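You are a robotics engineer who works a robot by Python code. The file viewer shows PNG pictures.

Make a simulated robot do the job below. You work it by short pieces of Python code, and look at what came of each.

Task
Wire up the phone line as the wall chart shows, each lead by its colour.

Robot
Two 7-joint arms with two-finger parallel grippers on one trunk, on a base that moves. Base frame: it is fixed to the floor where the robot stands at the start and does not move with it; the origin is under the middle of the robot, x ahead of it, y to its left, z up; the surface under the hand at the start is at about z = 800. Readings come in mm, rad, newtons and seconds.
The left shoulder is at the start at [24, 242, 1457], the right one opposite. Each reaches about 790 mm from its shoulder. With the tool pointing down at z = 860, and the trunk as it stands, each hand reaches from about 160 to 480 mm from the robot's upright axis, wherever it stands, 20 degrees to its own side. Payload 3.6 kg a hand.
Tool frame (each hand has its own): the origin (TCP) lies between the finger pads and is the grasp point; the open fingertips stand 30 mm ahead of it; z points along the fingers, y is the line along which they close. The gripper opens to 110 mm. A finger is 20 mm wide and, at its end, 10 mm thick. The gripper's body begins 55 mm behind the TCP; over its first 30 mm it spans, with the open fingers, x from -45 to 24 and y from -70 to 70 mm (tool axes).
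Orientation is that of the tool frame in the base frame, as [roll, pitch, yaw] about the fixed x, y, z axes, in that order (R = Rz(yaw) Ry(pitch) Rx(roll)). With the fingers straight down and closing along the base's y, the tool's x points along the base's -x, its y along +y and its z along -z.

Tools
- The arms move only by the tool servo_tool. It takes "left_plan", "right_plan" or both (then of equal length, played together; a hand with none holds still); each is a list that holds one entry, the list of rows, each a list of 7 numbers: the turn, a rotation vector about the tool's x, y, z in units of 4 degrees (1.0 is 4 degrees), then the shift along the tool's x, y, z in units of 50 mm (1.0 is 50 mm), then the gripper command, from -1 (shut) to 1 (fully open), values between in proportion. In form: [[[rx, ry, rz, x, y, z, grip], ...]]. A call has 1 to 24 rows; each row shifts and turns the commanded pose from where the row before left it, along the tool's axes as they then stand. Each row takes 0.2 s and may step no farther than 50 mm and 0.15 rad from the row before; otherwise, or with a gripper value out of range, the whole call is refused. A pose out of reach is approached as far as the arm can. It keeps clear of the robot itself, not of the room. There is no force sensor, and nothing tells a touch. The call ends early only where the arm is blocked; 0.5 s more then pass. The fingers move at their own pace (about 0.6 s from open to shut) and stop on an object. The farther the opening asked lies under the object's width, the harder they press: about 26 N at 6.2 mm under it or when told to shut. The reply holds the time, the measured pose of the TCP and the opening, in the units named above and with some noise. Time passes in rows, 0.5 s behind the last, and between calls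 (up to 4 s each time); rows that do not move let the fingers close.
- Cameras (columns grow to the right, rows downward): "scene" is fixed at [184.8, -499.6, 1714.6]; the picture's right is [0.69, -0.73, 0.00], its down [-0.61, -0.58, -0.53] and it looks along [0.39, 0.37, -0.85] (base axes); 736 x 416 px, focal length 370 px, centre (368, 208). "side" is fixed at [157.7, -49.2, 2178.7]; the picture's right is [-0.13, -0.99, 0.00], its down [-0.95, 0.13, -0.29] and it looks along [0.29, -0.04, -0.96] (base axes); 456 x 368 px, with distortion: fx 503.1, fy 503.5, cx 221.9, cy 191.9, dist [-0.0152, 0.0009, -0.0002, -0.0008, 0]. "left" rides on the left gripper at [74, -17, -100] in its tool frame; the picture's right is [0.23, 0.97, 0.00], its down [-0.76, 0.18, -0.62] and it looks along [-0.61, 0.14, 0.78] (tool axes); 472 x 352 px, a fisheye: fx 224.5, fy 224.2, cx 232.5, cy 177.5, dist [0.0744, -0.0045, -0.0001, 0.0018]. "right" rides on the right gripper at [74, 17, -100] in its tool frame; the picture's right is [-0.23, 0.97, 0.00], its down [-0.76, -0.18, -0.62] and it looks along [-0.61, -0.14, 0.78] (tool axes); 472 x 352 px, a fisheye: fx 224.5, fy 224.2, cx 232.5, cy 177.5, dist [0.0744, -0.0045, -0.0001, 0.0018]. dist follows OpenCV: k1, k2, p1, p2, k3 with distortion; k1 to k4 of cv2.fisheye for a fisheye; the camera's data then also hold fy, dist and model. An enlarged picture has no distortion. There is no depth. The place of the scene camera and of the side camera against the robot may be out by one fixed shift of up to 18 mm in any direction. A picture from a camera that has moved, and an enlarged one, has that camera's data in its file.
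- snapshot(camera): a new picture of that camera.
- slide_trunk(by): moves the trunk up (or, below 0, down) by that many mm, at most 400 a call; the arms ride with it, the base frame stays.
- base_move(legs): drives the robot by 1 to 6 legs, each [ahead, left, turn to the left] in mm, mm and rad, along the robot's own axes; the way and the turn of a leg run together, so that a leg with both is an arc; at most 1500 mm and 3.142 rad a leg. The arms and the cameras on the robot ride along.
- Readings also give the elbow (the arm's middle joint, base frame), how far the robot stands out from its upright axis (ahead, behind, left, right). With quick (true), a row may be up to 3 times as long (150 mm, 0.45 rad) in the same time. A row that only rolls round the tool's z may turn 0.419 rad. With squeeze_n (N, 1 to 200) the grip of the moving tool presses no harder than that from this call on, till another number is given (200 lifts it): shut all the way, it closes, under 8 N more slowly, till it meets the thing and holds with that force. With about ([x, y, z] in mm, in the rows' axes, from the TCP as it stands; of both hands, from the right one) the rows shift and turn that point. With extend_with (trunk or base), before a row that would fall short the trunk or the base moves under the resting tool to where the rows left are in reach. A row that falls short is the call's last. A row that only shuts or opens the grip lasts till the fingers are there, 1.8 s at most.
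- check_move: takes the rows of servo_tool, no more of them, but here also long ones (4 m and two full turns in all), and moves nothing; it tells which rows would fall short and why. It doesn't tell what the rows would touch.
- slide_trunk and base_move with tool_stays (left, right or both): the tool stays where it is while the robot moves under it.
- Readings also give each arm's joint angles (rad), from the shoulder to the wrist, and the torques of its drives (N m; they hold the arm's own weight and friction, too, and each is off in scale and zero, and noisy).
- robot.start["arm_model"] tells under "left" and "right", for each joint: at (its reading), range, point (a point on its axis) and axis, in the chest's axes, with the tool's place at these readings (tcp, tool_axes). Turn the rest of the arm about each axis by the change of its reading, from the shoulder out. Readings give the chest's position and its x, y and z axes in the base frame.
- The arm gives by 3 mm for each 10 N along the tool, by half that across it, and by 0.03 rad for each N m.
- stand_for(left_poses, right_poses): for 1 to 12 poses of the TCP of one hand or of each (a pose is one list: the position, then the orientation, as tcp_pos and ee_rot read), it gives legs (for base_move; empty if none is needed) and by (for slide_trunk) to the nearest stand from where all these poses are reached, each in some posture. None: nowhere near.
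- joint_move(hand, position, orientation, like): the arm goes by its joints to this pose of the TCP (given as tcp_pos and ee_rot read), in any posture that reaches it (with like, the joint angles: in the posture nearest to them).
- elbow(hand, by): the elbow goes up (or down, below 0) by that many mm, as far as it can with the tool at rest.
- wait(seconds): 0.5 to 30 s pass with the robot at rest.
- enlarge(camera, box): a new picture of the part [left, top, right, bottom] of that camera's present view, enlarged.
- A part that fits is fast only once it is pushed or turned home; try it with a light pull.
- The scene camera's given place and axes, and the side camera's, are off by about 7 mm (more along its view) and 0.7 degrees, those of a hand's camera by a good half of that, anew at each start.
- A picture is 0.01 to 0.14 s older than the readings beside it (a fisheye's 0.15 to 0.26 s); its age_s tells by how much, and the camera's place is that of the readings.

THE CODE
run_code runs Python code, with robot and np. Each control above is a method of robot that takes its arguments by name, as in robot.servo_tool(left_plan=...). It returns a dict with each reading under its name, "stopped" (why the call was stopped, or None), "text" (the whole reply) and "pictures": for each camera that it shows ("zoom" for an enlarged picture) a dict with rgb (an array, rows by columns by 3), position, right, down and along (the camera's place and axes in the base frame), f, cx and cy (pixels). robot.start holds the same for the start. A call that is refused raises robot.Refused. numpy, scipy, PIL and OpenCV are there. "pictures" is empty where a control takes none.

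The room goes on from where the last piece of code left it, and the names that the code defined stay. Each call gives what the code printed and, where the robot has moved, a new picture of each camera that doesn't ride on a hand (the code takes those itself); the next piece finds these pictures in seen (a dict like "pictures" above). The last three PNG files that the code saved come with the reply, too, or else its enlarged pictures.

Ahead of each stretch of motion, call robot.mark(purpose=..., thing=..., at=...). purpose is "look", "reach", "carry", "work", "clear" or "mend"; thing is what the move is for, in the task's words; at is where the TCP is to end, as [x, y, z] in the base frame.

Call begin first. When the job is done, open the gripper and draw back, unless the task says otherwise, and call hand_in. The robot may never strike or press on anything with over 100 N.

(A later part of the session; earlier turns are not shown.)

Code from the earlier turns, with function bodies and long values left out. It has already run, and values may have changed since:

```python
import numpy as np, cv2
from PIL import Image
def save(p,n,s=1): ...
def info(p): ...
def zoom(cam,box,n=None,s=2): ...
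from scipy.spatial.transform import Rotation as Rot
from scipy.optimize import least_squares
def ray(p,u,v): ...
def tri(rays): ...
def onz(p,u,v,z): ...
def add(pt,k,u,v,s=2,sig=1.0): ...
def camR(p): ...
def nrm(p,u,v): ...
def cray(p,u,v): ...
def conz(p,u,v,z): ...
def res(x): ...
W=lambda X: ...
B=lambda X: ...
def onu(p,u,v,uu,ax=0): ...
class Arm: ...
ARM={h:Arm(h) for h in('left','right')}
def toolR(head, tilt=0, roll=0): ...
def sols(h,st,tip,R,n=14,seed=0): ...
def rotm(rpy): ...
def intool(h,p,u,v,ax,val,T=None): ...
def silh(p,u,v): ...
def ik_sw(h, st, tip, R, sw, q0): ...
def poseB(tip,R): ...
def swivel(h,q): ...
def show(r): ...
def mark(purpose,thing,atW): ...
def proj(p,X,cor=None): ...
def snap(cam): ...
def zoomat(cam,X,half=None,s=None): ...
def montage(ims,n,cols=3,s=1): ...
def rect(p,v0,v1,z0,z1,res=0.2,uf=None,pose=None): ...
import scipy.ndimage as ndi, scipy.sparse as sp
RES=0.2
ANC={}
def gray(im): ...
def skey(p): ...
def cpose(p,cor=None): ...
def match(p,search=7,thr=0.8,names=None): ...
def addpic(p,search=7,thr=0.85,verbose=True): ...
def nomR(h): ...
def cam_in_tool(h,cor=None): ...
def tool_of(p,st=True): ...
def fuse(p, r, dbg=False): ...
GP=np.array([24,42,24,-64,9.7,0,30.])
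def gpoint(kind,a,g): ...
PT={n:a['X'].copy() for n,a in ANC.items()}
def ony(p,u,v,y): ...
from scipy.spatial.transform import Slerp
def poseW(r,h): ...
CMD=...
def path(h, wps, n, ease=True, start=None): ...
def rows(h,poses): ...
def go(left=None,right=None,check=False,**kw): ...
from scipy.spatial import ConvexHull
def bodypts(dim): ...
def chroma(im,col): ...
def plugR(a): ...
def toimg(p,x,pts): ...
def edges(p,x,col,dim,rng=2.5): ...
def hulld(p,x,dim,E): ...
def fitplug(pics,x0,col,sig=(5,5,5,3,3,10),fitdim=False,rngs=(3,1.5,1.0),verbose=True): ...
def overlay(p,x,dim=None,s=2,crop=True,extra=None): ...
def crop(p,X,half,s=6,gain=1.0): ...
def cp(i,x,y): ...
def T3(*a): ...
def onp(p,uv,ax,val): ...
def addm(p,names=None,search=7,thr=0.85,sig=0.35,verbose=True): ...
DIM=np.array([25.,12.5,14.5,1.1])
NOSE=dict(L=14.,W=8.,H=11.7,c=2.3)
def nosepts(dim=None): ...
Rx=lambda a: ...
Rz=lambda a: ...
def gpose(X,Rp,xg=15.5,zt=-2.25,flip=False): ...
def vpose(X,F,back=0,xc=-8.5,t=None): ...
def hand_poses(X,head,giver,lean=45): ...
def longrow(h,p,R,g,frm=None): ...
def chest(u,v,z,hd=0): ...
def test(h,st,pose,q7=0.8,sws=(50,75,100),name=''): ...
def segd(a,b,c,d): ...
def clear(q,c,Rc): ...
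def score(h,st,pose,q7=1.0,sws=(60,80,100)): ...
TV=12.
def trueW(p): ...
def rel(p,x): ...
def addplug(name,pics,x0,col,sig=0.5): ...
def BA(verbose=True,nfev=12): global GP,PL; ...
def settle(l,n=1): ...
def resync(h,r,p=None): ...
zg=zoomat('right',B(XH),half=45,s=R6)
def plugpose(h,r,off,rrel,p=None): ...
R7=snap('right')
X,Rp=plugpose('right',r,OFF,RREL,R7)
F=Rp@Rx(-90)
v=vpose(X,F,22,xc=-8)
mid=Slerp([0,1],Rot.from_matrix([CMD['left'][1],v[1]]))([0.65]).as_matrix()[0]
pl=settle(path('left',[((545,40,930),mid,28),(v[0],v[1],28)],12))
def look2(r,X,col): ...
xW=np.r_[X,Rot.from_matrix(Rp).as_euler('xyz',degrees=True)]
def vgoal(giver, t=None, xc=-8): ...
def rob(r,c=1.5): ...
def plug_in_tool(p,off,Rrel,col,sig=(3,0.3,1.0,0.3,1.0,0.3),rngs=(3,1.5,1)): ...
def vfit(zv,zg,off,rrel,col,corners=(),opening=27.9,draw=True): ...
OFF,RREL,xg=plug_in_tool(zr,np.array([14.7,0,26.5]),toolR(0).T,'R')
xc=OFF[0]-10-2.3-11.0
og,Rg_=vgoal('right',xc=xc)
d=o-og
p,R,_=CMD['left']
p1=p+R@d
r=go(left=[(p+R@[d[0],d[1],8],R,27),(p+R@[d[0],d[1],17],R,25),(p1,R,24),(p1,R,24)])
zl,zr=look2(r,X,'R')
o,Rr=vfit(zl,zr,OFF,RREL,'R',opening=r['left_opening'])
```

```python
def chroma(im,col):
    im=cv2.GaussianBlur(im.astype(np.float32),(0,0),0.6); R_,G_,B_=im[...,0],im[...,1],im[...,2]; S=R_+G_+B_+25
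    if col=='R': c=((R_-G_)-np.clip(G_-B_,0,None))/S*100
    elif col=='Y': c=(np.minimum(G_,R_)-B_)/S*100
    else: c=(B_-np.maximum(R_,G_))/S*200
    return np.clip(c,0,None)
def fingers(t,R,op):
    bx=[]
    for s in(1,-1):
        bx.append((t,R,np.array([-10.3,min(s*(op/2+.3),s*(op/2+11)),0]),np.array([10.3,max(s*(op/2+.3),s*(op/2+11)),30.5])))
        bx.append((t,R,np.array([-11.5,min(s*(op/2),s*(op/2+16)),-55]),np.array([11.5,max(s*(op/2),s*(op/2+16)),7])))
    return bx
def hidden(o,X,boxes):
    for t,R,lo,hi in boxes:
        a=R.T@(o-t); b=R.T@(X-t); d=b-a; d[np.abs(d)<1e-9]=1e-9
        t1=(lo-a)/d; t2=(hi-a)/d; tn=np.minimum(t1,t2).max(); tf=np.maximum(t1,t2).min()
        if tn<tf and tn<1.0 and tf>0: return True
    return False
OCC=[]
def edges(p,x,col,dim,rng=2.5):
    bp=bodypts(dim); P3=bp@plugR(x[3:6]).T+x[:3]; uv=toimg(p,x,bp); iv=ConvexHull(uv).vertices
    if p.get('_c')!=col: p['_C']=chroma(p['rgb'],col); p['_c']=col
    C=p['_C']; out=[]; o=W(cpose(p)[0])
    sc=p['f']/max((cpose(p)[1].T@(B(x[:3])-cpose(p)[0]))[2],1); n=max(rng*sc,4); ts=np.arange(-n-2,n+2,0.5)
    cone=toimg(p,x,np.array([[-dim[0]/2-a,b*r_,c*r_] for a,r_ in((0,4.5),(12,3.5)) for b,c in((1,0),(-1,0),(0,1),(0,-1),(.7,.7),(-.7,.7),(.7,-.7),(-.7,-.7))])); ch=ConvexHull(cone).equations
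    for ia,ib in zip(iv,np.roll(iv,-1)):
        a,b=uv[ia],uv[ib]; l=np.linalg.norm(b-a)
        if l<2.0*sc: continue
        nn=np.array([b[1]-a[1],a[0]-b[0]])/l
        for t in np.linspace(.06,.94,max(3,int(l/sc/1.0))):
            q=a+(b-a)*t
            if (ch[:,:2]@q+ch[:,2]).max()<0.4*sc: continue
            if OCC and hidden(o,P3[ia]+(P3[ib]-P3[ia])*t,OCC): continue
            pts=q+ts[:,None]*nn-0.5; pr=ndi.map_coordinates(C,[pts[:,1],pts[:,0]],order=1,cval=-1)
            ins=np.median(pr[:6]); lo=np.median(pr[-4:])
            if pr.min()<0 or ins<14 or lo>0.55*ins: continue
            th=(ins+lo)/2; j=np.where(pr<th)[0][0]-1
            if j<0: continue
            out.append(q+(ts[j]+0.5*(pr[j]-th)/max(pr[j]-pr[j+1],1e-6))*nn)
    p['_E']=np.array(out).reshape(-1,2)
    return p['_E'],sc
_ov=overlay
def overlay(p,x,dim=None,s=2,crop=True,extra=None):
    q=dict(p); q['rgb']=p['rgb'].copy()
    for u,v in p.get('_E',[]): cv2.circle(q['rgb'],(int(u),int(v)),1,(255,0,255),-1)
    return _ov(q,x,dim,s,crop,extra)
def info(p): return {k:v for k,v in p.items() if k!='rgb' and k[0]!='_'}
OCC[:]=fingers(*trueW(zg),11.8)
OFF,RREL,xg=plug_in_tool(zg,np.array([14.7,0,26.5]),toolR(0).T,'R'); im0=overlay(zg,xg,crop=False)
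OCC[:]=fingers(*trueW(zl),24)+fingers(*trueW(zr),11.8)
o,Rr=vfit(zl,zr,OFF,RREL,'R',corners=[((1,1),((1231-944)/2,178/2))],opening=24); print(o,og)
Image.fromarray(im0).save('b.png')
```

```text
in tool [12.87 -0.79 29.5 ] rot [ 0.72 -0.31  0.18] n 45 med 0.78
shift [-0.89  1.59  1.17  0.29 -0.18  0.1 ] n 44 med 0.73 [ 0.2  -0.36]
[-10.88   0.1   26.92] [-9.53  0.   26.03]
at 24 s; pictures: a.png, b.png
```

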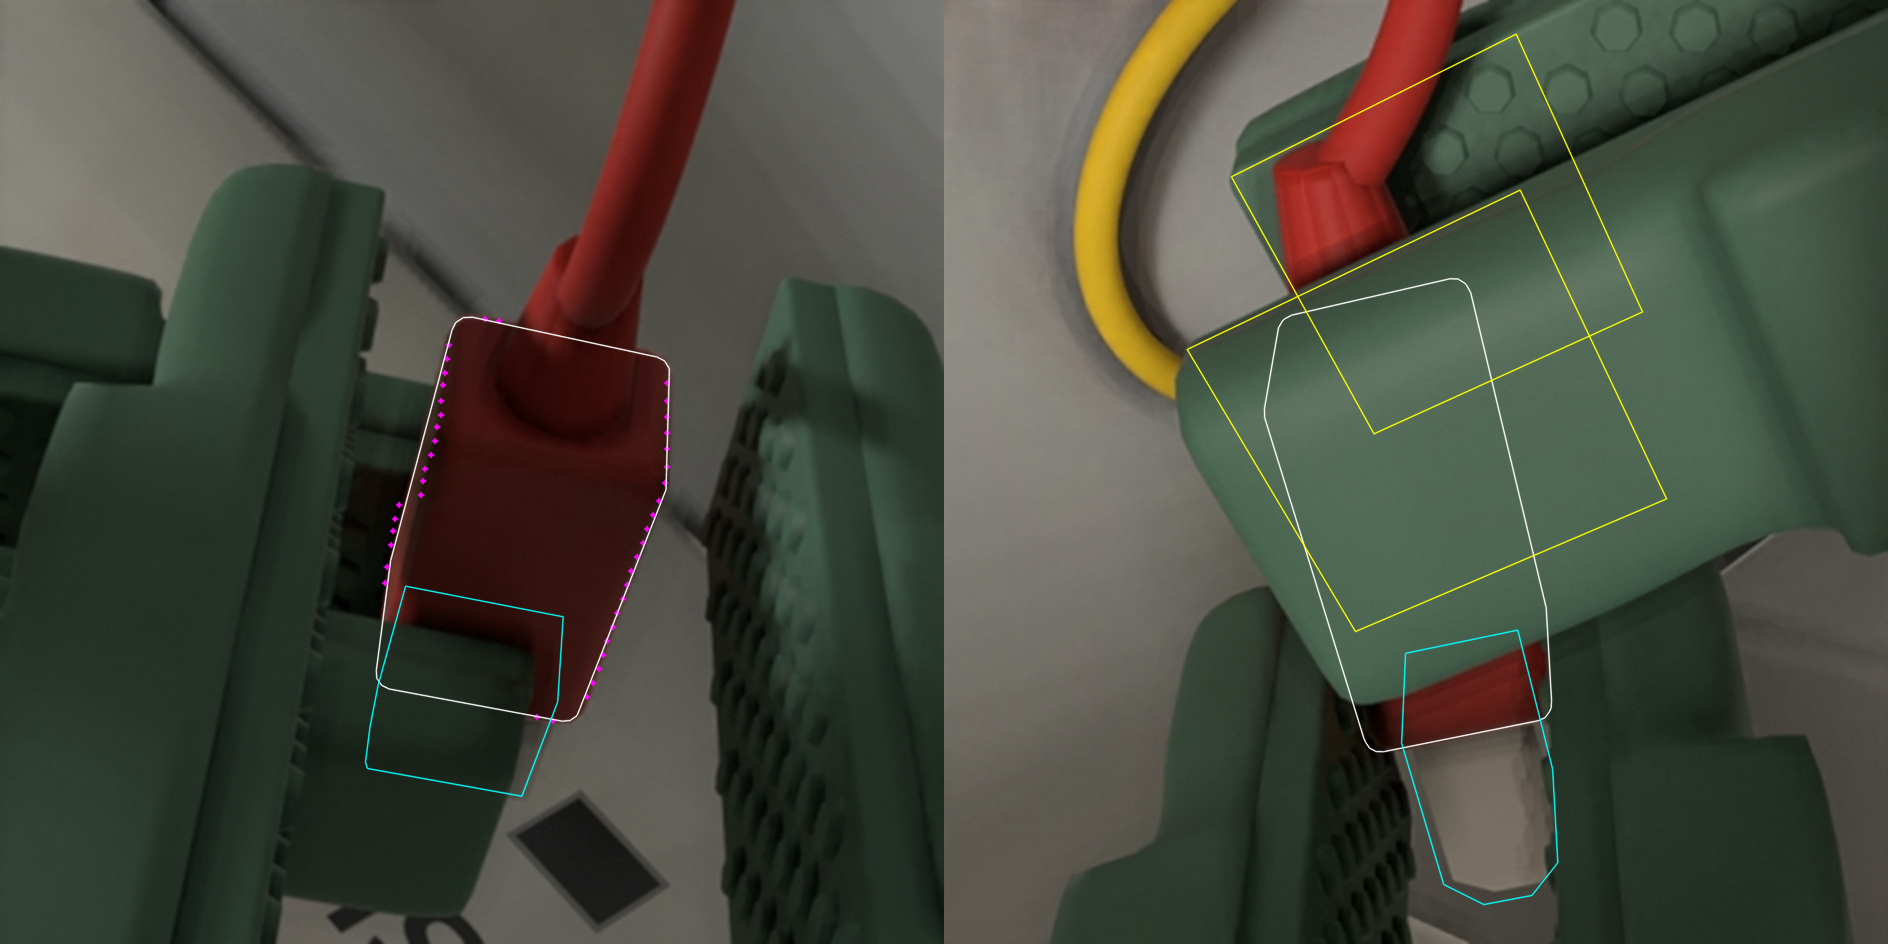

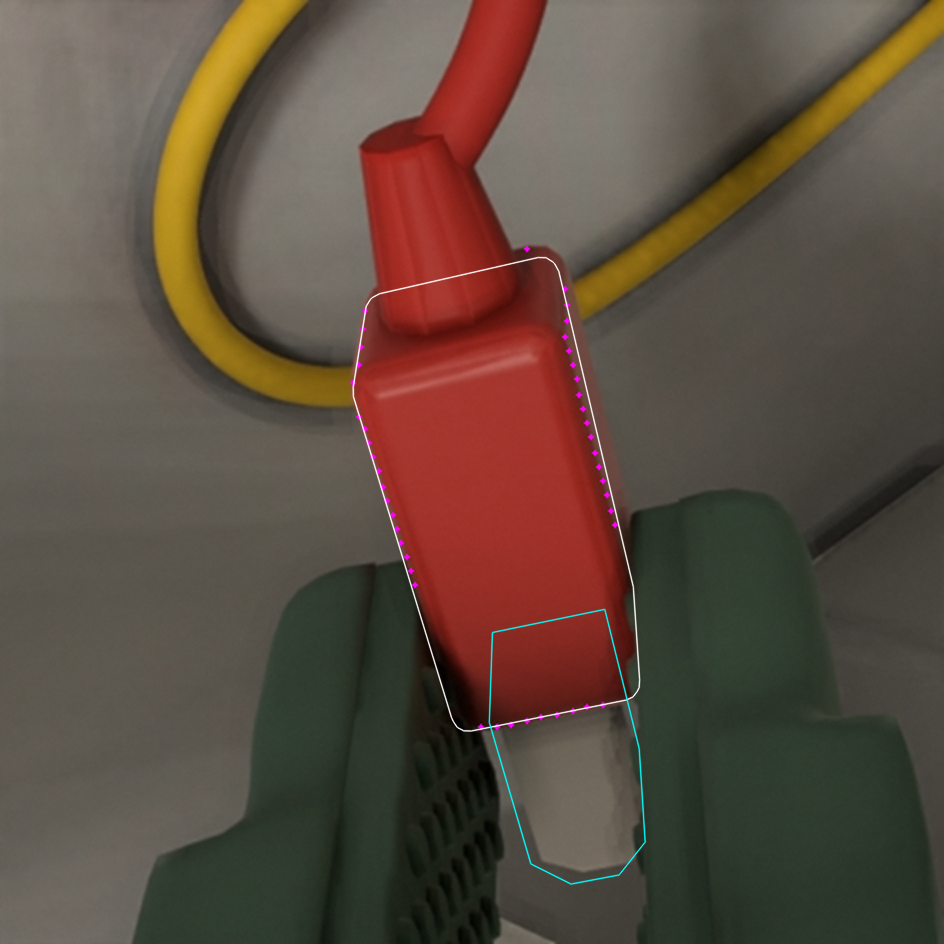

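```python
def edges(p,x,col,dim,rng=2.5):
    bp=bodypts(dim); P3=bp@plugR(x[3:6]).T+x[:3]; uv=toimg(p,x,bp); iv=ConvexHull(uv).vertices
    if p.get('_c')!=col: p['_C']=chroma(p['rgb'],col); p['_c']=col
    C=p['_C']; out=[]; o=W(cpose(p)[0])
    sc=p['f']/max((cpose(p)[1].T@(B(x[:3])-cpose(p)[0]))[2],1); n=max(rng*sc,4); ts=np.arange(-n-2-sc,n+2,0.5)
    cone=toimg(p,x,np.array([[-dim[0]/2-a,b*r_,c*r_] for a,r_ in((0,4.5),(12,3.5)) for b,c in((1,0),(-1,0),(0,1),(0,-1),(.7,.7),(-.7,.7),(.7,-.7),(-.7,-.7))])); ch=ConvexHull(cone).equations
    for ia,ib in zip(iv,np.roll(iv,-1)):
        a,b=uv[ia],uv[ib]; l=np.linalg.norm(b-a)
        if l<2.0*sc: continue
        nn=np.array([b[1]-a[1],a[0]-b[0]])/l
        for t in np.linspace(.06,.94,max(3,int(l/sc/1.0))):
            q=a+(b-a)*t
            if (ch[:,:2]@q+ch[:,2]).max()<0.4*sc: continue
            if OCC and hidden(o,P3[ia]+(P3[ib]-P3[ia])*t,OCC): continue
            pts=q+ts[:,None]*nn-0.5; pr=ndi.map_coordinates(C,[pts[:,1],pts[:,0]],order=1,cval=-1)
            ins=np.median(pr[:6]); lo=np.median(pr[-4:])
            if pr.min()<0 or ins<12 or lo>0.5*ins: continue
            i=np.where(pr>lo+max(0.17*(ins-lo),2.5))[0][-1]; th=(pr[max(0,i-6):i+1].max()+lo)/2; j=np.where(pr[:i+3]>th)[0][-1]
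            if j+1>=len(pr): continue
            out.append(q+(ts[j]+0.5*(pr[j]-th)/max(pr[j]-pr[j+1],1e-6))*nn)
    p['_E']=np.array(out).reshape(-1,2)
    return p['_E'],sc
NOSE['L']=13.4
OCC[:]=fingers(*trueW(zg),11.8); OFF,RREL,xg=plug_in_tool(zg,np.array([14.7,0,26.5]),toolR(0).T,'R')
OCC[:]=fingers(*trueW(zl),24)+fingers(*trueW(zr),11.8)
VOFF,VREL=vfit(zl,zr,OFF,RREL,'R',corners=[((1,1),((1231-944)/2,178/2))],opening=24,draw=False); print(VOFF); VOFF[1]=0
def hold(h,g=None,n=1): c=CMD[h]; return [(c[0],c[1],c[2] if g is None else g)]*n
mark('reach','red lead',CMD['left'][0])
r=go(left=hold('left',0))
assert 12<r['left_opening']<15.5
RI=toolR(0,TV)
def inspose(n,gap,off,R=None):
    # tool pose that puts the nose tip 'gap' mm before socket n
    R=RI if R is None else R; X=PT[n]-[gap+DIM[0]/2+NOSE['L'],0,0]; return X-R@off,R
pI,_=inspose('SP',11,VOFF); print(pI)
pg,Rg0,_=CMD['right']
_,Fn=hand_poses((620,40,880),0,'left'); wv=vpose((620,40,880),Fn,65)
pr=[(pg,Rg0,27)]+path('right',[(pg-Rg0[:,2]*32,Rg0,28),(wv[0],wv[1],28)],6,start=(pg,Rg0,27))
pl0=CMD['left'][0]
pl=hold('left',0,4)+settle(path('left',[(pl0+[10,75,-2],Rx(-22)@RI,0),(pI+[-12,-8,3],RI,0),(pI,RI,0)],11),2)
pr=pr+[pr[-1]]*(len(pl)-len(pr))
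mark('carry','red lead',pI)
r=go(left=pl,right=pr)
```

```text
in tool [14.79  0.15 26.2 ] rot [-0.14  0.53 -0.27] n 51 med 0.2
shift [ 0.19  3.64 -1.22 -0.21 -0.44 -0.39] n 44 med 0.46 [-1.44 -0.53]
[-10.22  -0.04  26.04]
t 24.4 stopped: None base [164.6, -218.6, 0.3] chest [215.0, -202.5, 1193.9]
  left tcp [608.4   -5.01 899.7 ] rpy [-45.53  -8.14   9.48] open 13.7 elbow [ 326.  285. 1057.] sw 77 q [ 1.2   0.54 -1.38  1.67  1.96 -1.05  0.85]
  right tcp [638.51 -39.48 901.7 ] rpy [44.67  0.23 -0.04] open 11.8 elbow [ 549. -435.  951.] sw 44 q [ 0.63  0.48 -0.72  1.97  1.32 -1.42  1.73]
  err left [-0.7  -1.04 -0.21] [ 0.16 -0.02  0.  ]
[651.15 147.94 868.56]
t 29.0 stopped: None base [164.6, -218.6, 0.3] chest [214.9, -202.5, 1193.9]
  left tcp [651.16 146.92 868.  ] rpy [ -0.32 -11.8    0.19] open 13.8 elbow [ 363.  283. 1114.] sw 91 q [ 1.45  0.48 -1.62  1.47  1.65 -1.43  1.03]
  right tcp [594.11 -23.1  940.6 ] rpy [45.7  -8.48 -8.35] open 27.5 elbow [ 540. -412.  938.] sw 41 q [ 0.62  0.39 -0.83  2.2   0.99 -1.62  2.11]
  err left [ 0.01 -1.02 -0.56] [-0.31  0.2   0.12]
  err right [ 1.11 -1.54 -0.96] [ 0.06 -0.04  0.21]
at 29 s; pictures: scene, side
```

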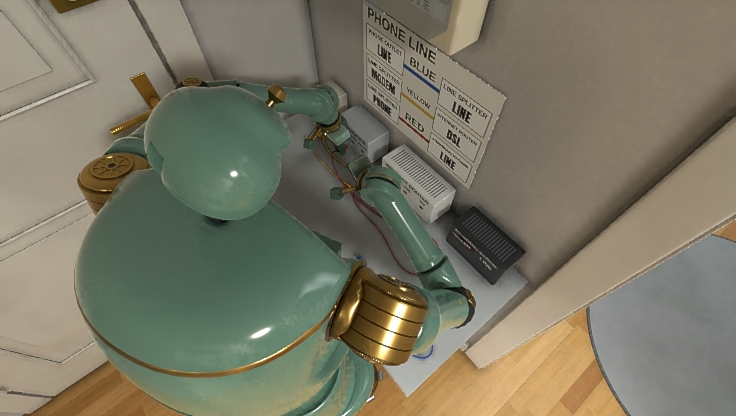

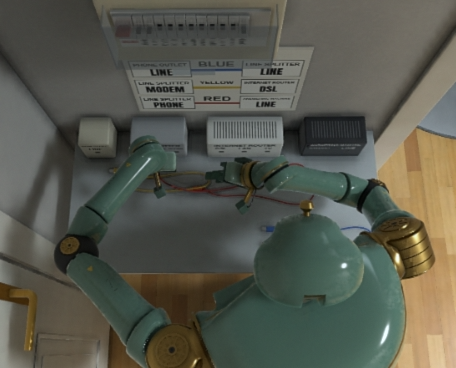

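```python
def views(r,n,h,off,rrel):
    o='left' if h=='right' else 'right'
    A=snap(h); O=snap(o); fuse(A,r,True); fuse(O,r,True)
    t,R=trueW(A); X=t+R@off; mid=B((X+[20,0,0]+PT[n])/2)
    V=dict(A=A,O=O,za=zoomat(h,B(X+[14,0,0]),half=48,s=A),zw=zoomat(h,mid,half=110,s=A),zo=zoomat(o,mid,half=45,s=O),zc=zoomat('scene',mid),zs=zoomat('side',mid))
    return V,np.r_[X,Rot.from_matrix(R@rrel).as_euler('xyz',degrees=True)]
def sockrect(n,w=6.6,h=4.6): return [PT[n]+[0,a*w,b*h] for a,b in((1,1),(-1,1),(-1,-1),(1,-1))]
V,xp=views(r,'SP','left',VOFF,VREL)
ex=[(sockrect('SP'),(0,255,0))]
montage([overlay(V['za'],xp,crop=False,extra=ex),overlay(V['zo'],xp,crop=False,extra=ex)],'a.png',2)
Image.fromarray(overlay(V['zc'],xp,crop=False,extra=ex)).save('b.png'); montage([V['zw'],V['zs']],'c.png',2,1.7)
for k in('za','zw','zo','A'): print(k,{n:np.round(x[1:],2).tolist() for n,x in match(V[k],thr=0.8).items()})
```

```text
cam [651.2  146.89 868.87] tcp [651.16 146.92 868.  ] fk [650.28 147.03 868.22] [-0.03  0.09  0.04] [ 0.03  0.13 -0.01]
  cam [595.45 -23.11 940.87] tcp [594.11 -23.1  940.6 ] fk [593.77 -22.15 941.12] [0.1  0.08 0.11] [0.11 0.04 0.  ]
za {}
zw {'SM': [0.46, -0.23, 0.99]}
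zo {'SP': [-1.14, 0.61, 0.99], 'St2': [-1.08, 0.56, 0.97], 'Su2': [-1.04, 0.53, 0.97], 'Su3': [-0.97, 0.7, 0.97]}
A {'O': [1.22, -0.8, 0.97], 'SM': [0.28, -0.35, 0.98], 'DSL': [0.16, -0.2, 0.98]}
at 29 s; pictures: a.png, b.png, c.png
```

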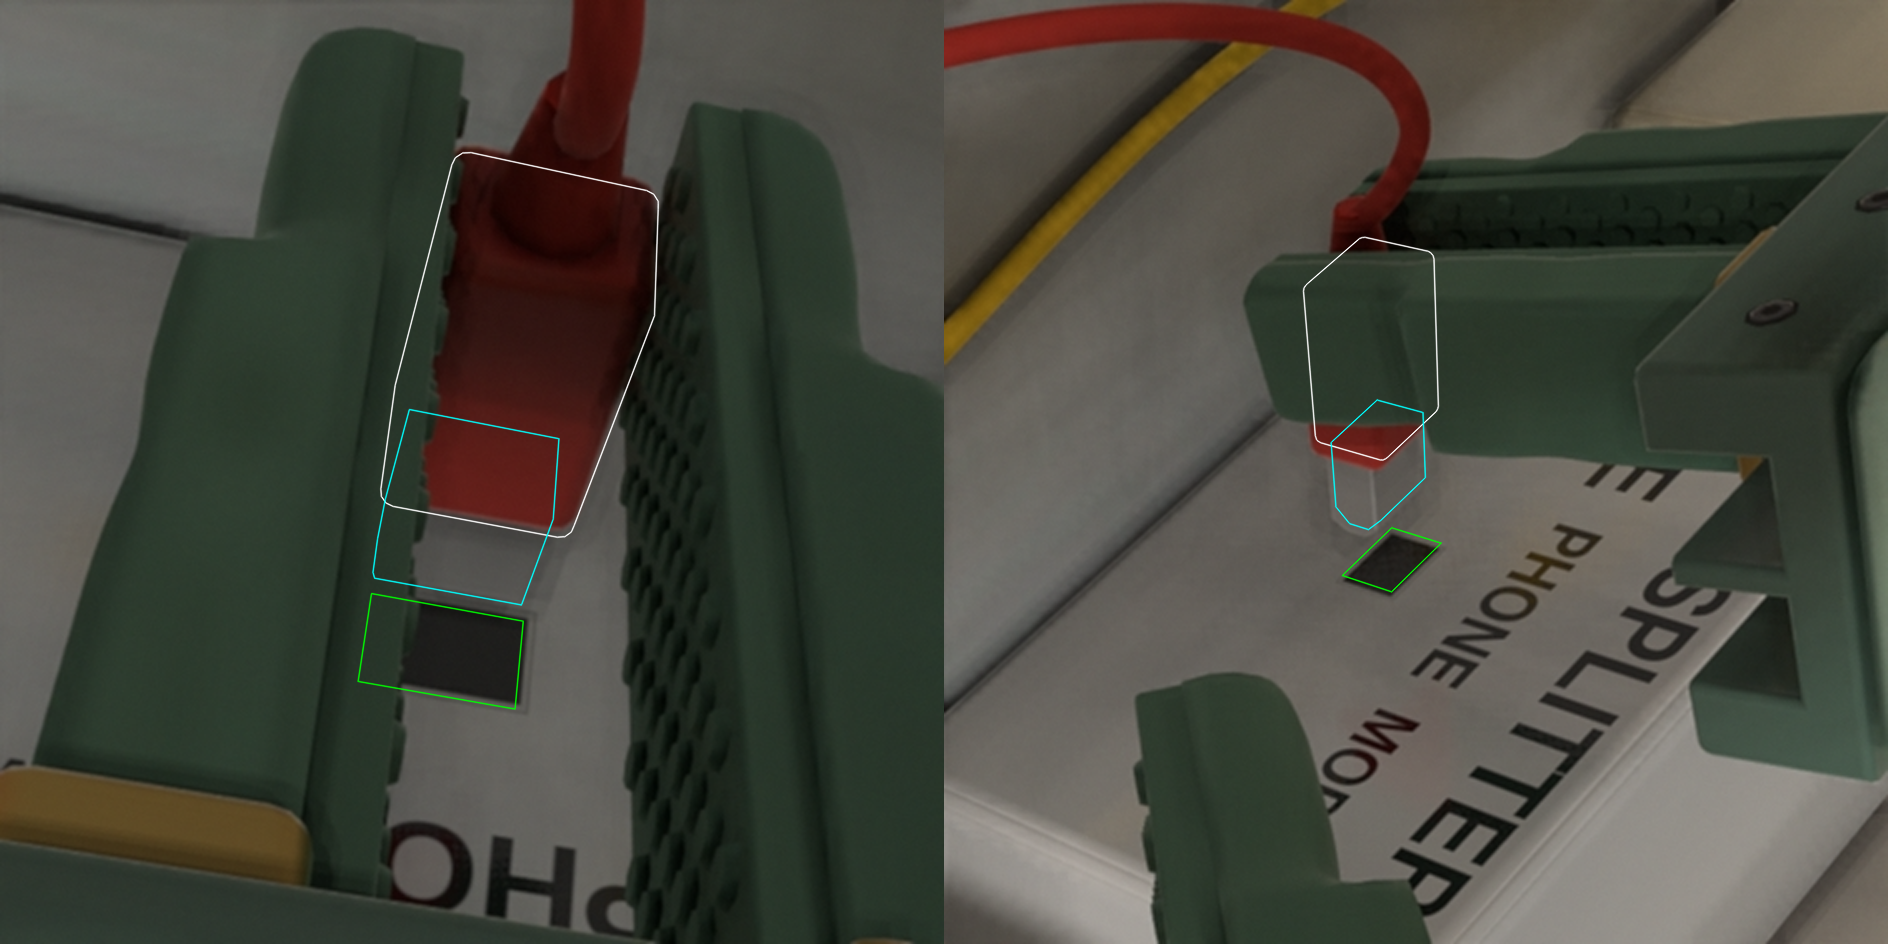

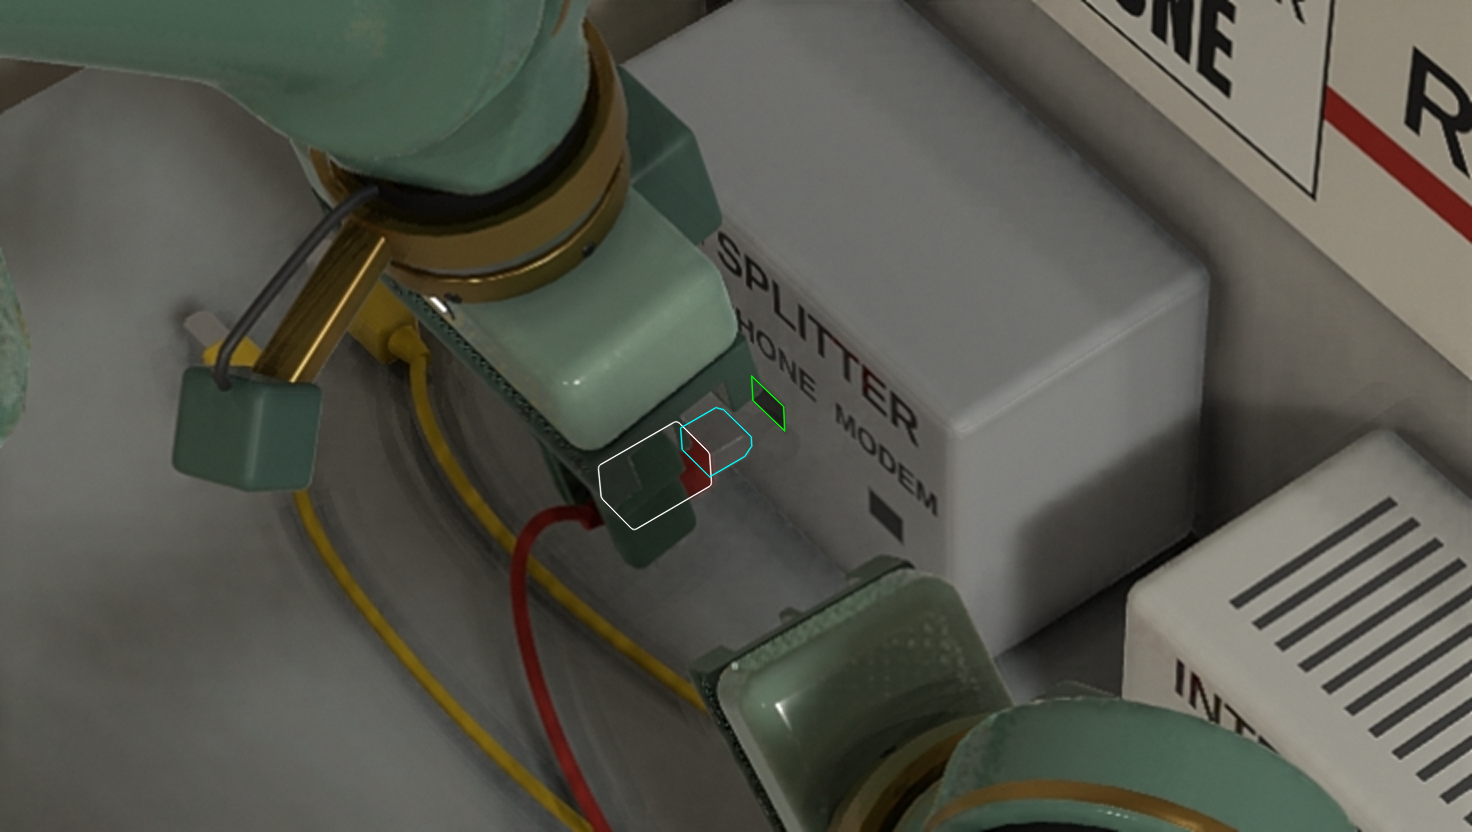

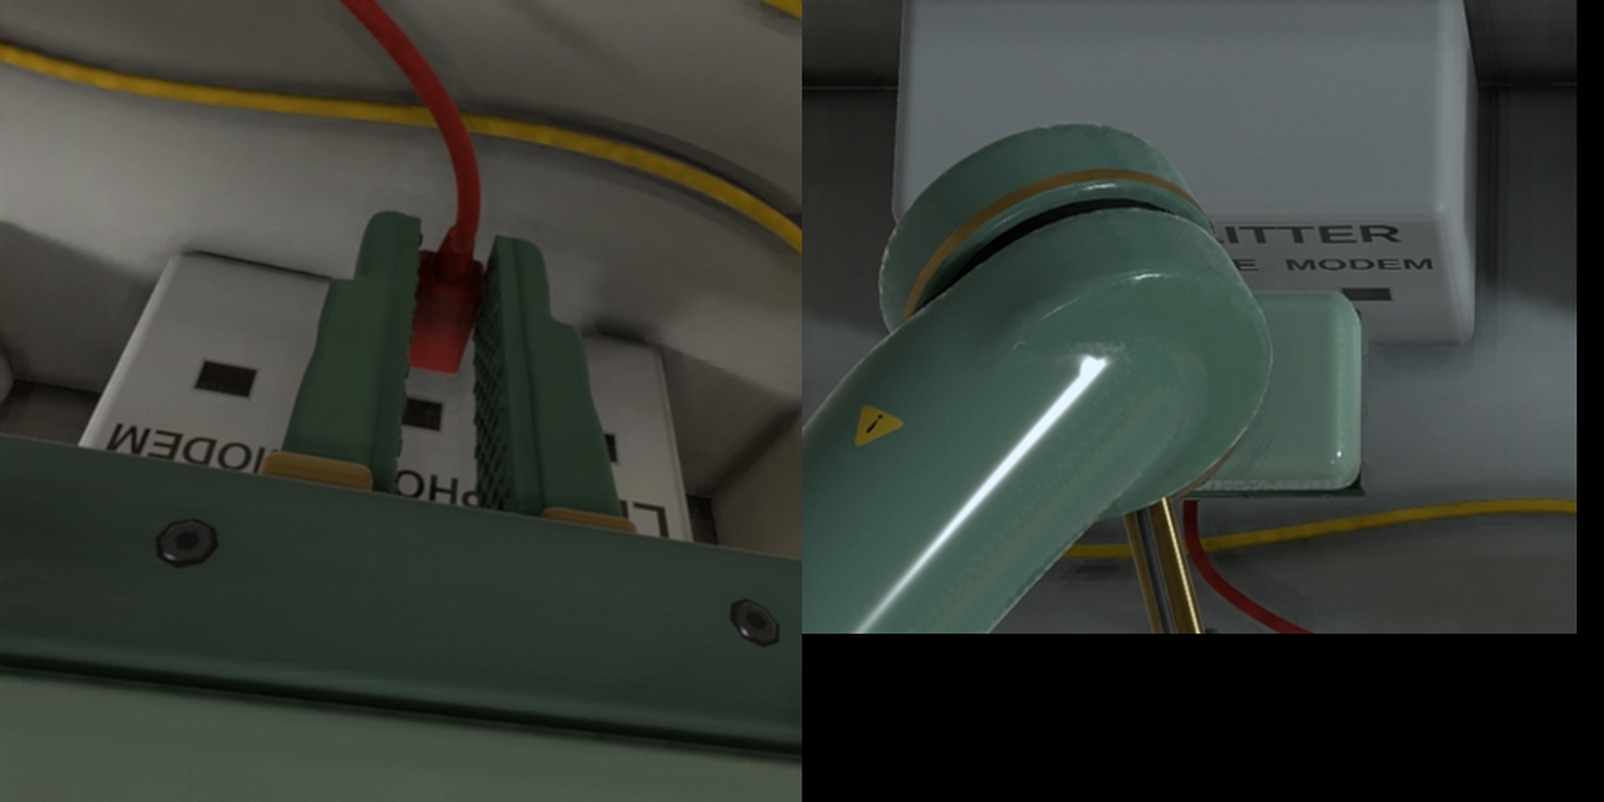

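```python
def mmatch(p,n,search=3.5):
    # socket match with parts hidden by the fingers masked out
    a=ANC[n]; u,v,z=a['X']; hw,hh=a['hw'],a['hh']; o=W(cpose(p)[0])
    im,ok=rect(p,v+hw+search,v-hw-search,z+hh+search,z-hh-search,uf=u); f=im.astype(float)
    bad=((f[...,1]-f[...,0])>0.13*f[...,1]+3)|(np.ptp(f,axis=2)>0.35*f.max(2)+8)|~ok; bad=ndi.binary_dilation(ndi.binary_opening(bad,iterations=2),iterations=4)
    g=ndi.gaussian_filter(gray(im),2); T=ndi.gaussian_filter(a['T'],1.5); k=int(round(2*search/RES))+1; c=np.full((k,k),-1.)
    for j in range(k):
        for i in range(k):
            m=~bad[j:j+T.shape[0],i:i+T.shape[1]]
            if m.mean()>0.4: c[j,i]=np.corrcoef(g[j:j+T.shape[0],i:i+T.shape[1]][m],T[m])[0,1]
    j,i=np.unravel_index(c.argmax(),c.shape)
    if c.max()<0.8 or j in(0,k-1) or i in(0,k-1): print('mmatch failed',c.max()); return {}
    sub=lambda a,b,c_:0.5*(a-c_)/(a-2*b+c_)
    dv=search-(i+sub(c[j,i-1],c[j,i],c[j,i+1]))*RES; dz=search-(j+sub(c[j-1,i],c[j,i],c[j+1,i]))*RES
    return {n:(proj(p,B(a['X']+[0,dv,dz])),dv,dz,c.max())}
def align(V,n,off,rrel,col,op,use=('zo',),man=(),draw=True,extraocc=[]):
    t,R=trueW(V['A']); OCC[:]=fingers(t,R,op)+extraocc
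    M=[('A',V[k],nm,x[0],0.35) for k in('zw','A') for nm,x in match(V[k],thr=0.9).items() if abs(PT[nm][1]-PT[n][1])<140]
    M+=[('A',V['za'],nm,x[0],0.2) for nm,x in mmatch(V['za'],n).items()]
    for k in use: M+=[(k,V[k],nm,x[0],0.15 if nm==n else 0.3) for nm,x in match(V[k],thr=0.9).items()]
    keys=['A']+list(use); y=np.zeros(6+3*len(keys))
    def mk(y,k):
        # plug pose as it appears in camera k, whose pose is off by its own shift
        X=t+y[6:9]+R@(off+y[:3]); Rp=R@Rot.from_rotvec(y[3:6],degrees=True).as_matrix()@rrel; i=keys.index(k)
        return np.r_[X-y[6+3*i:9+3*i],Rot.from_matrix(Rp).as_euler('xyz',degrees=True)]
    pc={k:V['za'] if k=='A' else V[k] for k in keys}
    for rng in(2.5,1.2):
        Es={k:edges(pc[k],mk(y,k),col,DIM,rng) for k in keys}
        def f(y):
            o=[y[:6]/[1.0,0.25,1.0,0.3,0.8,0.3]]+[y[6+3*i:9+3*i]/(1.3 if k in('A','zo') else 0.4) for i,k in enumerate(keys)]
            for k,p,nm,uv,s in M:
                i=keys.index(k); o_,R_=cpose(p); sc=p['f']/(R_.T@(B(PT[nm])-o_))[2]
                o.append((proj(p,B(PT[nm]-y[6+3*i:9+3*i]))-uv)/(s*sc))
            for k in keys:
                E,sc=Es[k]
                if len(E): o.append(rob(hulld(pc[k],mk(y,k),DIM,E)/max(.3*sc,.5)))
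            for k,pt,uv in man: o.append((toimg(pc[k],mk(y,k),np.array([pt]))[0]-uv)/(0.25*Es[k][1]))
            return np.concatenate(o)
        s=least_squares(f,y); y=s.x
    C=np.linalg.inv(s.jac.T@s.jac)
    def tip(y):
        x=mk(y,'A'); return x[:3]+y[6:9]+plugR(x[3:])@[DIM[0]/2+NOSE['L'],0,0]
    J=np.array([(tip(y+1e-3*e)-tip(y))/1e-3 for e in np.eye(len(y))]).T
    d=tip(y)-PT[n]; x=mk(y,'A')
    print('tip-socket',d,'sd',np.sqrt(np.diag(J@C@J.T)),'plug rpy',x[3:],'in-hand',y[:6],'shifts',y[6:],'n',{k:len(Es[k][0]) for k in keys},len(M),'max',np.abs(s.fun).max().round(1))
    if draw: montage([overlay(pc[k],mk(y,k),crop=False,extra=[([q-y[6+3*i:9+3*i] for q in sockrect(n)],(0,255,0))]) for i,k in enumerate(keys)],'a.png',2)
    return d,x,off+y[:3]
d,x,o2=align(V,'SP',VOFF,VREL,'R',13.8)
```

```text
tip-socket [-10.41  -2.    -0.39] sd [0.26 0.23 0.34] plug rpy [89.27  0.36 -0.81] in-hand [-0.01 -0.15  0.73 -0.02 -0.25 -0.03] shifts [ 0.43 -0.35  0.21 -0.62  0.47 -0.16] n {'A': 19, 'zo': 12} 7 max 0.8
at 29 s; pictures: a.png
```

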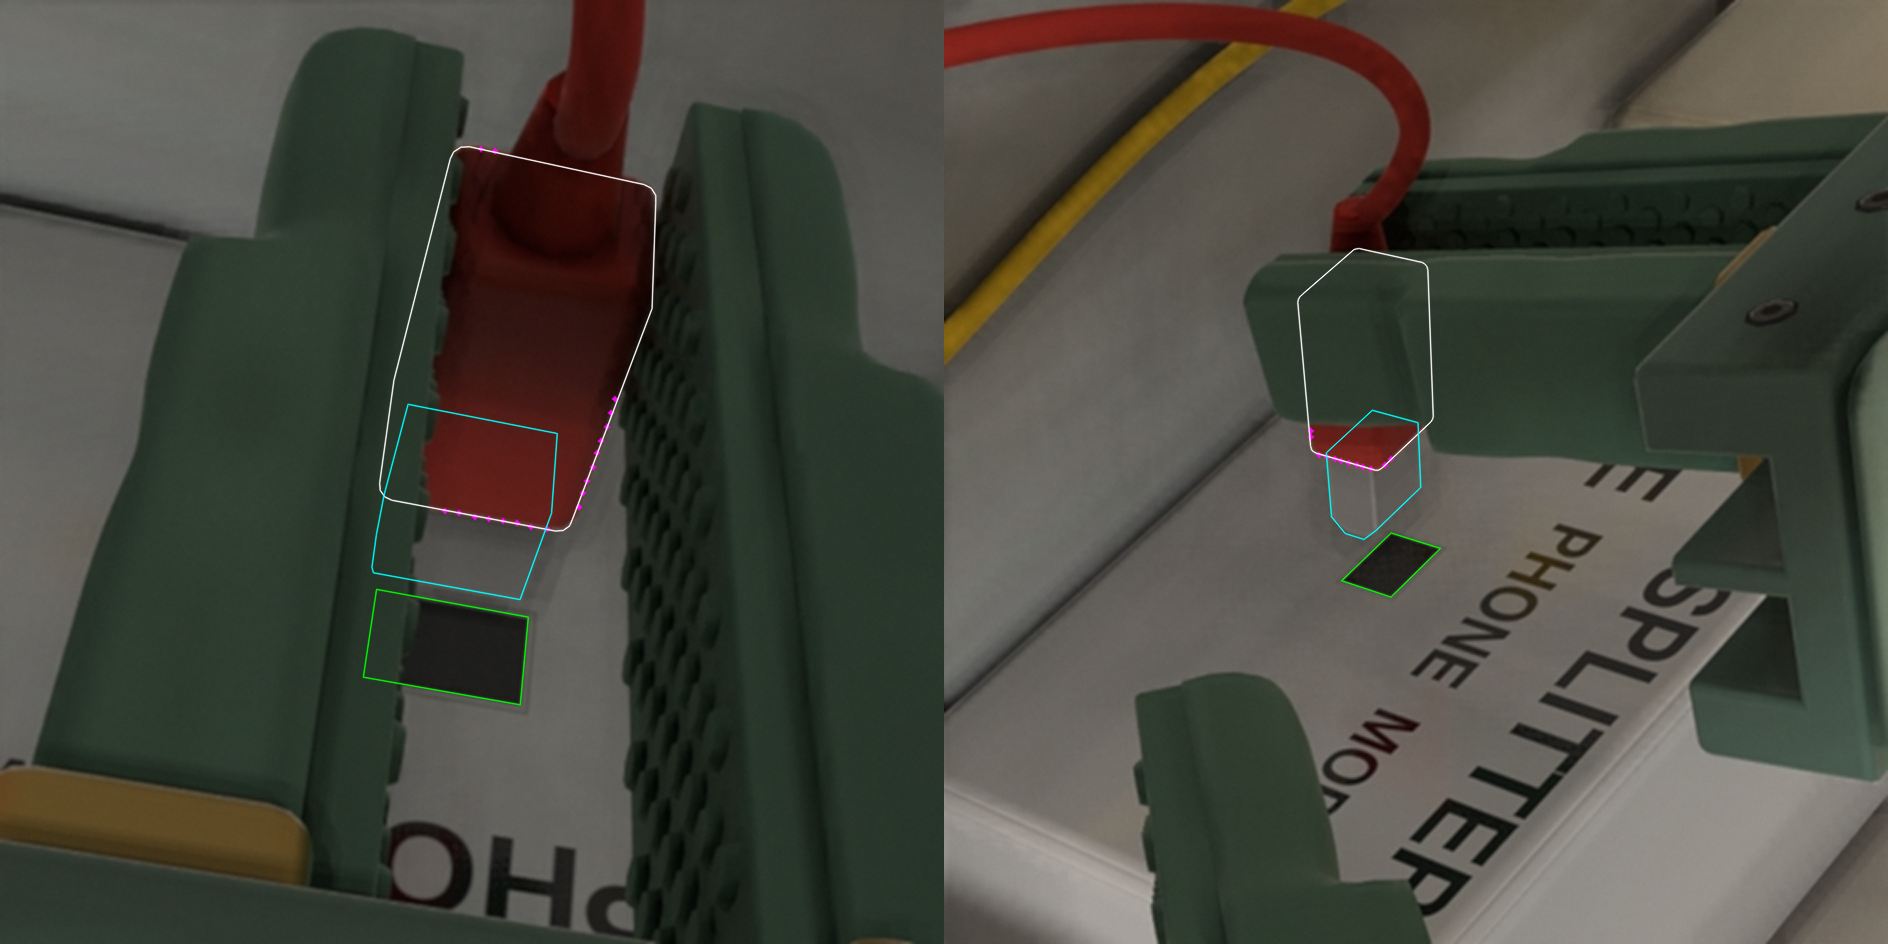

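```python
def step(h,ds,g=None,R=None):
    p,R0_,g0=CMD[h]; return [(p+np.array(d,float),R0_ if R is None else R,g0 if g is None else g) for d in ds]
VOFF=o2
mark('work','red lead',CMD['left'][0]+[8,1.8,.4])
r=go(left=step('left',[(5,1.8,.4),(8,1.8,.4),(8,1.8,.4),(8,1.8,.4)]))
V,xp=views(r,'SP','left',VOFF,VREL)
d,x,o2=align(V,'SP',VOFF,VREL,'R',13.8)
```

```text
t 29.9 stopped: None base [164.6, -218.6, 0.3] chest [214.9, -202.5, 1193.9]
  left tcp [658.73 148.35 868.2 ] rpy [ -0.32 -11.8    0.19] open 13.7 elbow [ 363.  275. 1114.] sw 90 q [ 1.45  0.46 -1.61  1.43  1.66 -1.43  1.01]
  right tcp [594.09 -23.   940.6 ] rpy [45.7  -8.48 -8.35] open 27.5 elbow [ 540. -412.  938.] sw 41 q [ 0.62  0.39 -0.83  2.2   0.99 -1.62  2.11]
  err left [-0.41 -1.39 -0.76] [-0.31  0.2   0.12]
  cam [658.93 148.99 869.42] tcp [658.73 148.35 868.2 ] fk [657.93 149.1  869.2 ] [-0.04  0.12  0.15] [-0.12  0.08  0.15]
  cam [595.44 -23.01 940.88] tcp [594.09 -23.   940.6 ] fk [593.77 -22.15 941.08] [0.1  0.08 0.11] [0.11 0.05 0.  ]
mmatch failed 0.7545485705502555
tip-socket [-3.62 -0.08 -0.32] sd [0.36 0.31 0.39] plug rpy [89.26  0.25 -0.89] in-hand [ 0.09  0.02 -0.14 -0.01 -0.33 -0.06] shifts [-0.42 -0.49 -0.45 -0.67  0.29 -0.26] n {'A': 20, 'zo': 12} 4 max 0.6
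at 30 s; pictures: scene, side, a.png
```

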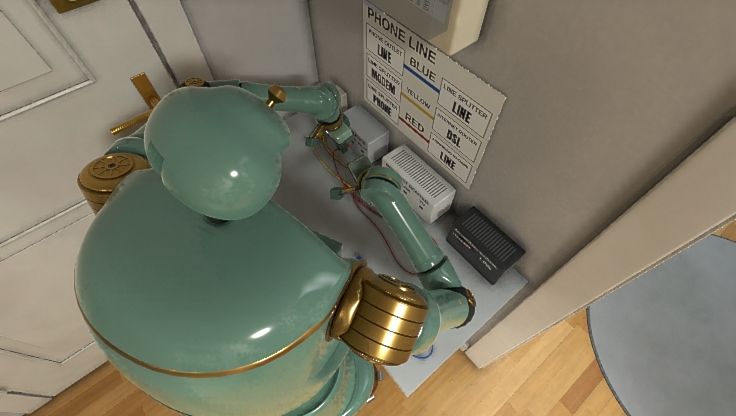

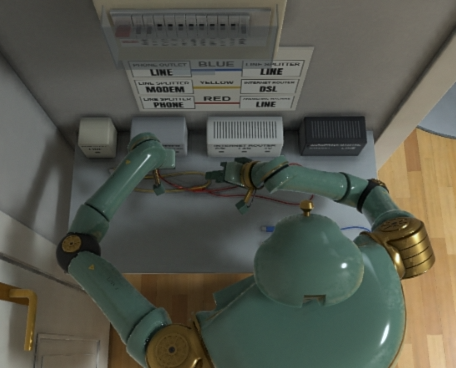

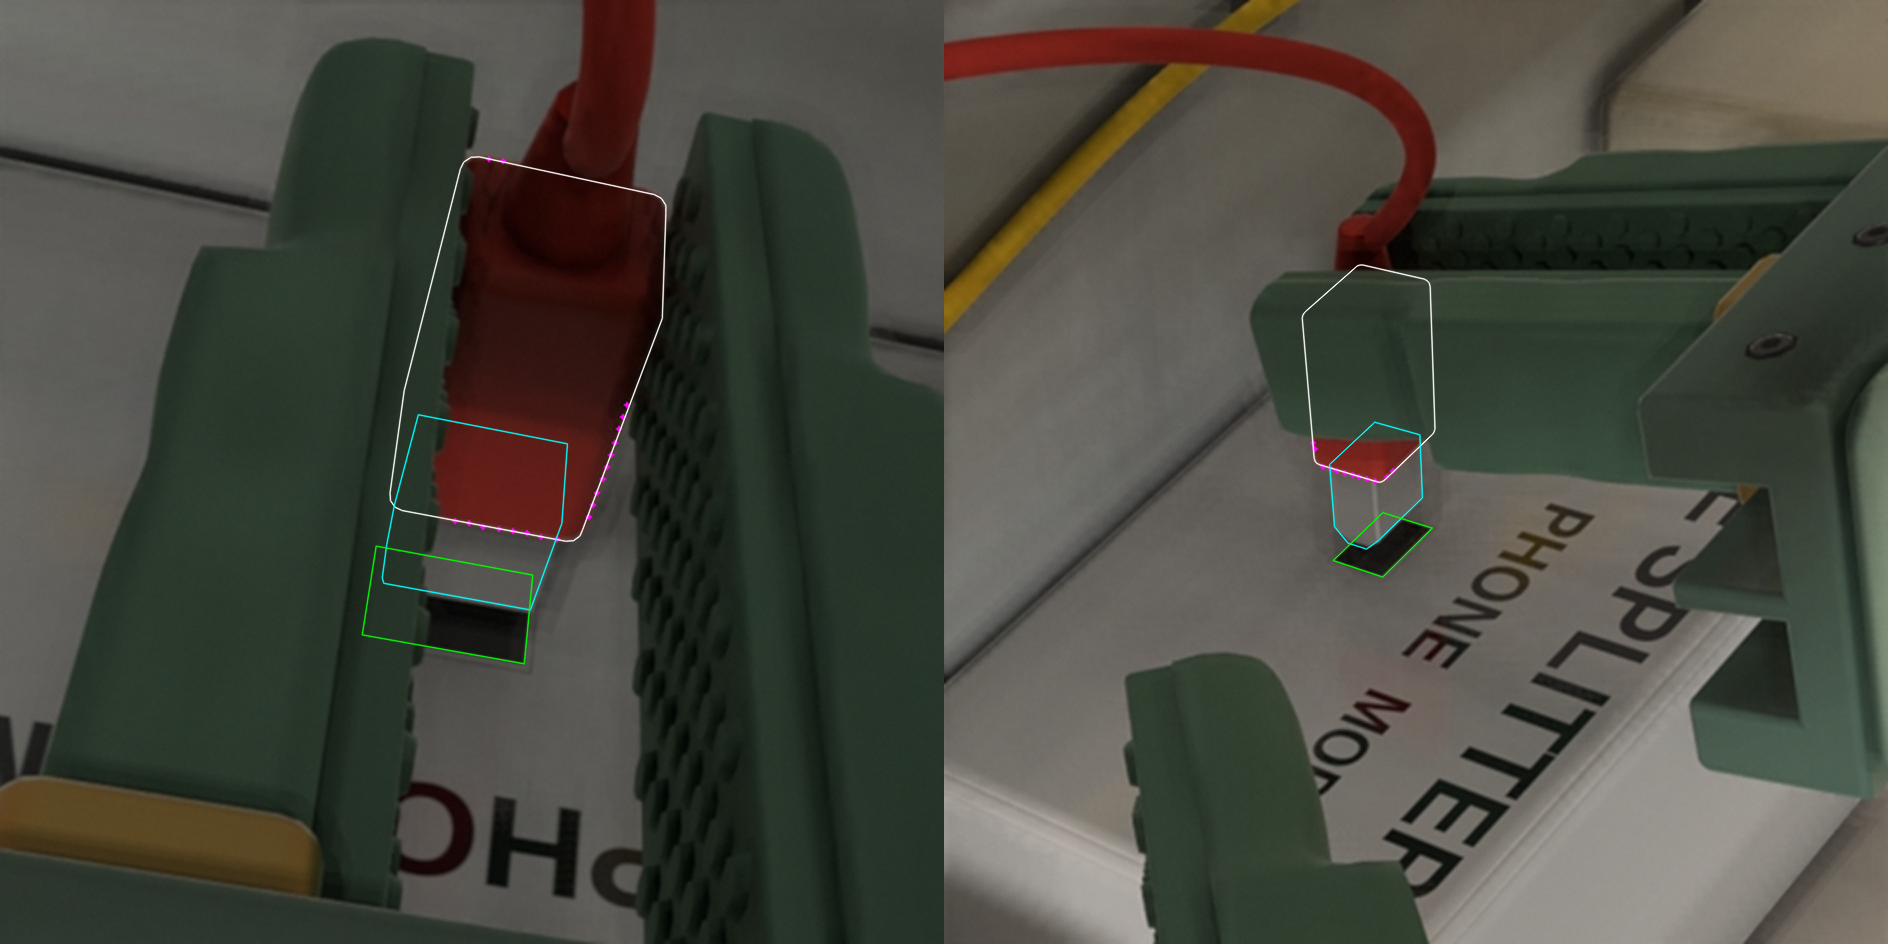

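```python
def tq(r,h): return np.array(r[h+'_joint torques'])
def force(r,r0,h):
    q=np.array(r[h+'_joint angles']); x,R,ps,axs=ARM[h].fk(q,True); Rc=np.array(r['chest axes']).T
    J=np.cross(axs,x-ps)/1000; return W(Rc@np.linalg.lstsq(J,tq(r,h)-tq(r0,h),rcond=None)[0])
r0=r; e0=poseW(r,'left')[0]-CMD['left'][0]
mark('work','red lead',CMD['left'][0]+[19,0,0])
r=go(left=step('left',[(4,0.1,.3),(7,0.1,.3),(10,0.1,.3)])); e=poseW(r,'left')[0]-CMD['left'][0]-e0; print('lag',e,'F',force(r,r0,'left'))
if e[0]>-1.8:
    r=go(left=step('left',[(3.5,0,0),(6.5,0,0),(9,0,0),(9,0,0)])); e=poseW(r,'left')[0]-CMD['left'][0]-e0; print('lag',e,'F',force(r,r0,'left'))
V,xp=views(r,'SP','left',VOFF,VREL)
d,x,o2=align(V,'SP',VOFF,VREL,'R',13.8)
z=zoomat('right',B(PT['SP']-[8,0,0]),half=20,s=V['O']); save(z,'b.png',2)
```

```text
t 30.8 stopped: None base [164.5, -218.6, 0.3] chest [214.2, -202.7, 1193.9]
  left tcp [666.02 148.94 869.7 ] rpy [ -0.03 -11.86  -0.1 ] open 13.7 elbow [ 371.  269. 1112.] sw 90 q [ 1.45  0.43 -1.61  1.39  1.66 -1.43  0.98]
  right tcp [593.34 -22.7  940.3 ] rpy [45.7  -8.48 -8.35] open 27.5 elbow [ 540. -412.  938.] sw 41 q [ 0.62  0.39 -0.83  2.2   0.99 -1.62  2.11]
  err left [-3.13 -0.91  0.44] [-0.03  0.14 -0.1 ]
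lag [-2.71  0.49  1.2 ] F [ 5.16  1.68 -1.24]
  cam [666.7  149.6  869.21] tcp [666.02 148.94 869.7 ] fk [665.76 148.72 868.95] [-0.09  0.    0.04] [-0.09  0.05  0.04]
  cam [592.66 -21.98 940.51] tcp [593.34 -22.7  940.3 ] fk [593.2  -22.3  941.35] [0.06 0.03 0.2 ] [ 0.08 -0.04  0.1 ]
mmatch failed 0.3072767541543239
tip-socket [3.49 0.04 0.22] sd [0.35 0.28 0.45] plug rpy [89.56  0.42 -1.  ] in-hand [ 0.2   0.03 -0.27  0.   -0.23 -0.07] shifts [-0.9  -1.03  0.29  1.47 -1.    0.58] n {'A': 20, 'zo': 8} 6 max 1.1
at 31 s; pictures: scene, side, a.png, b.png
```

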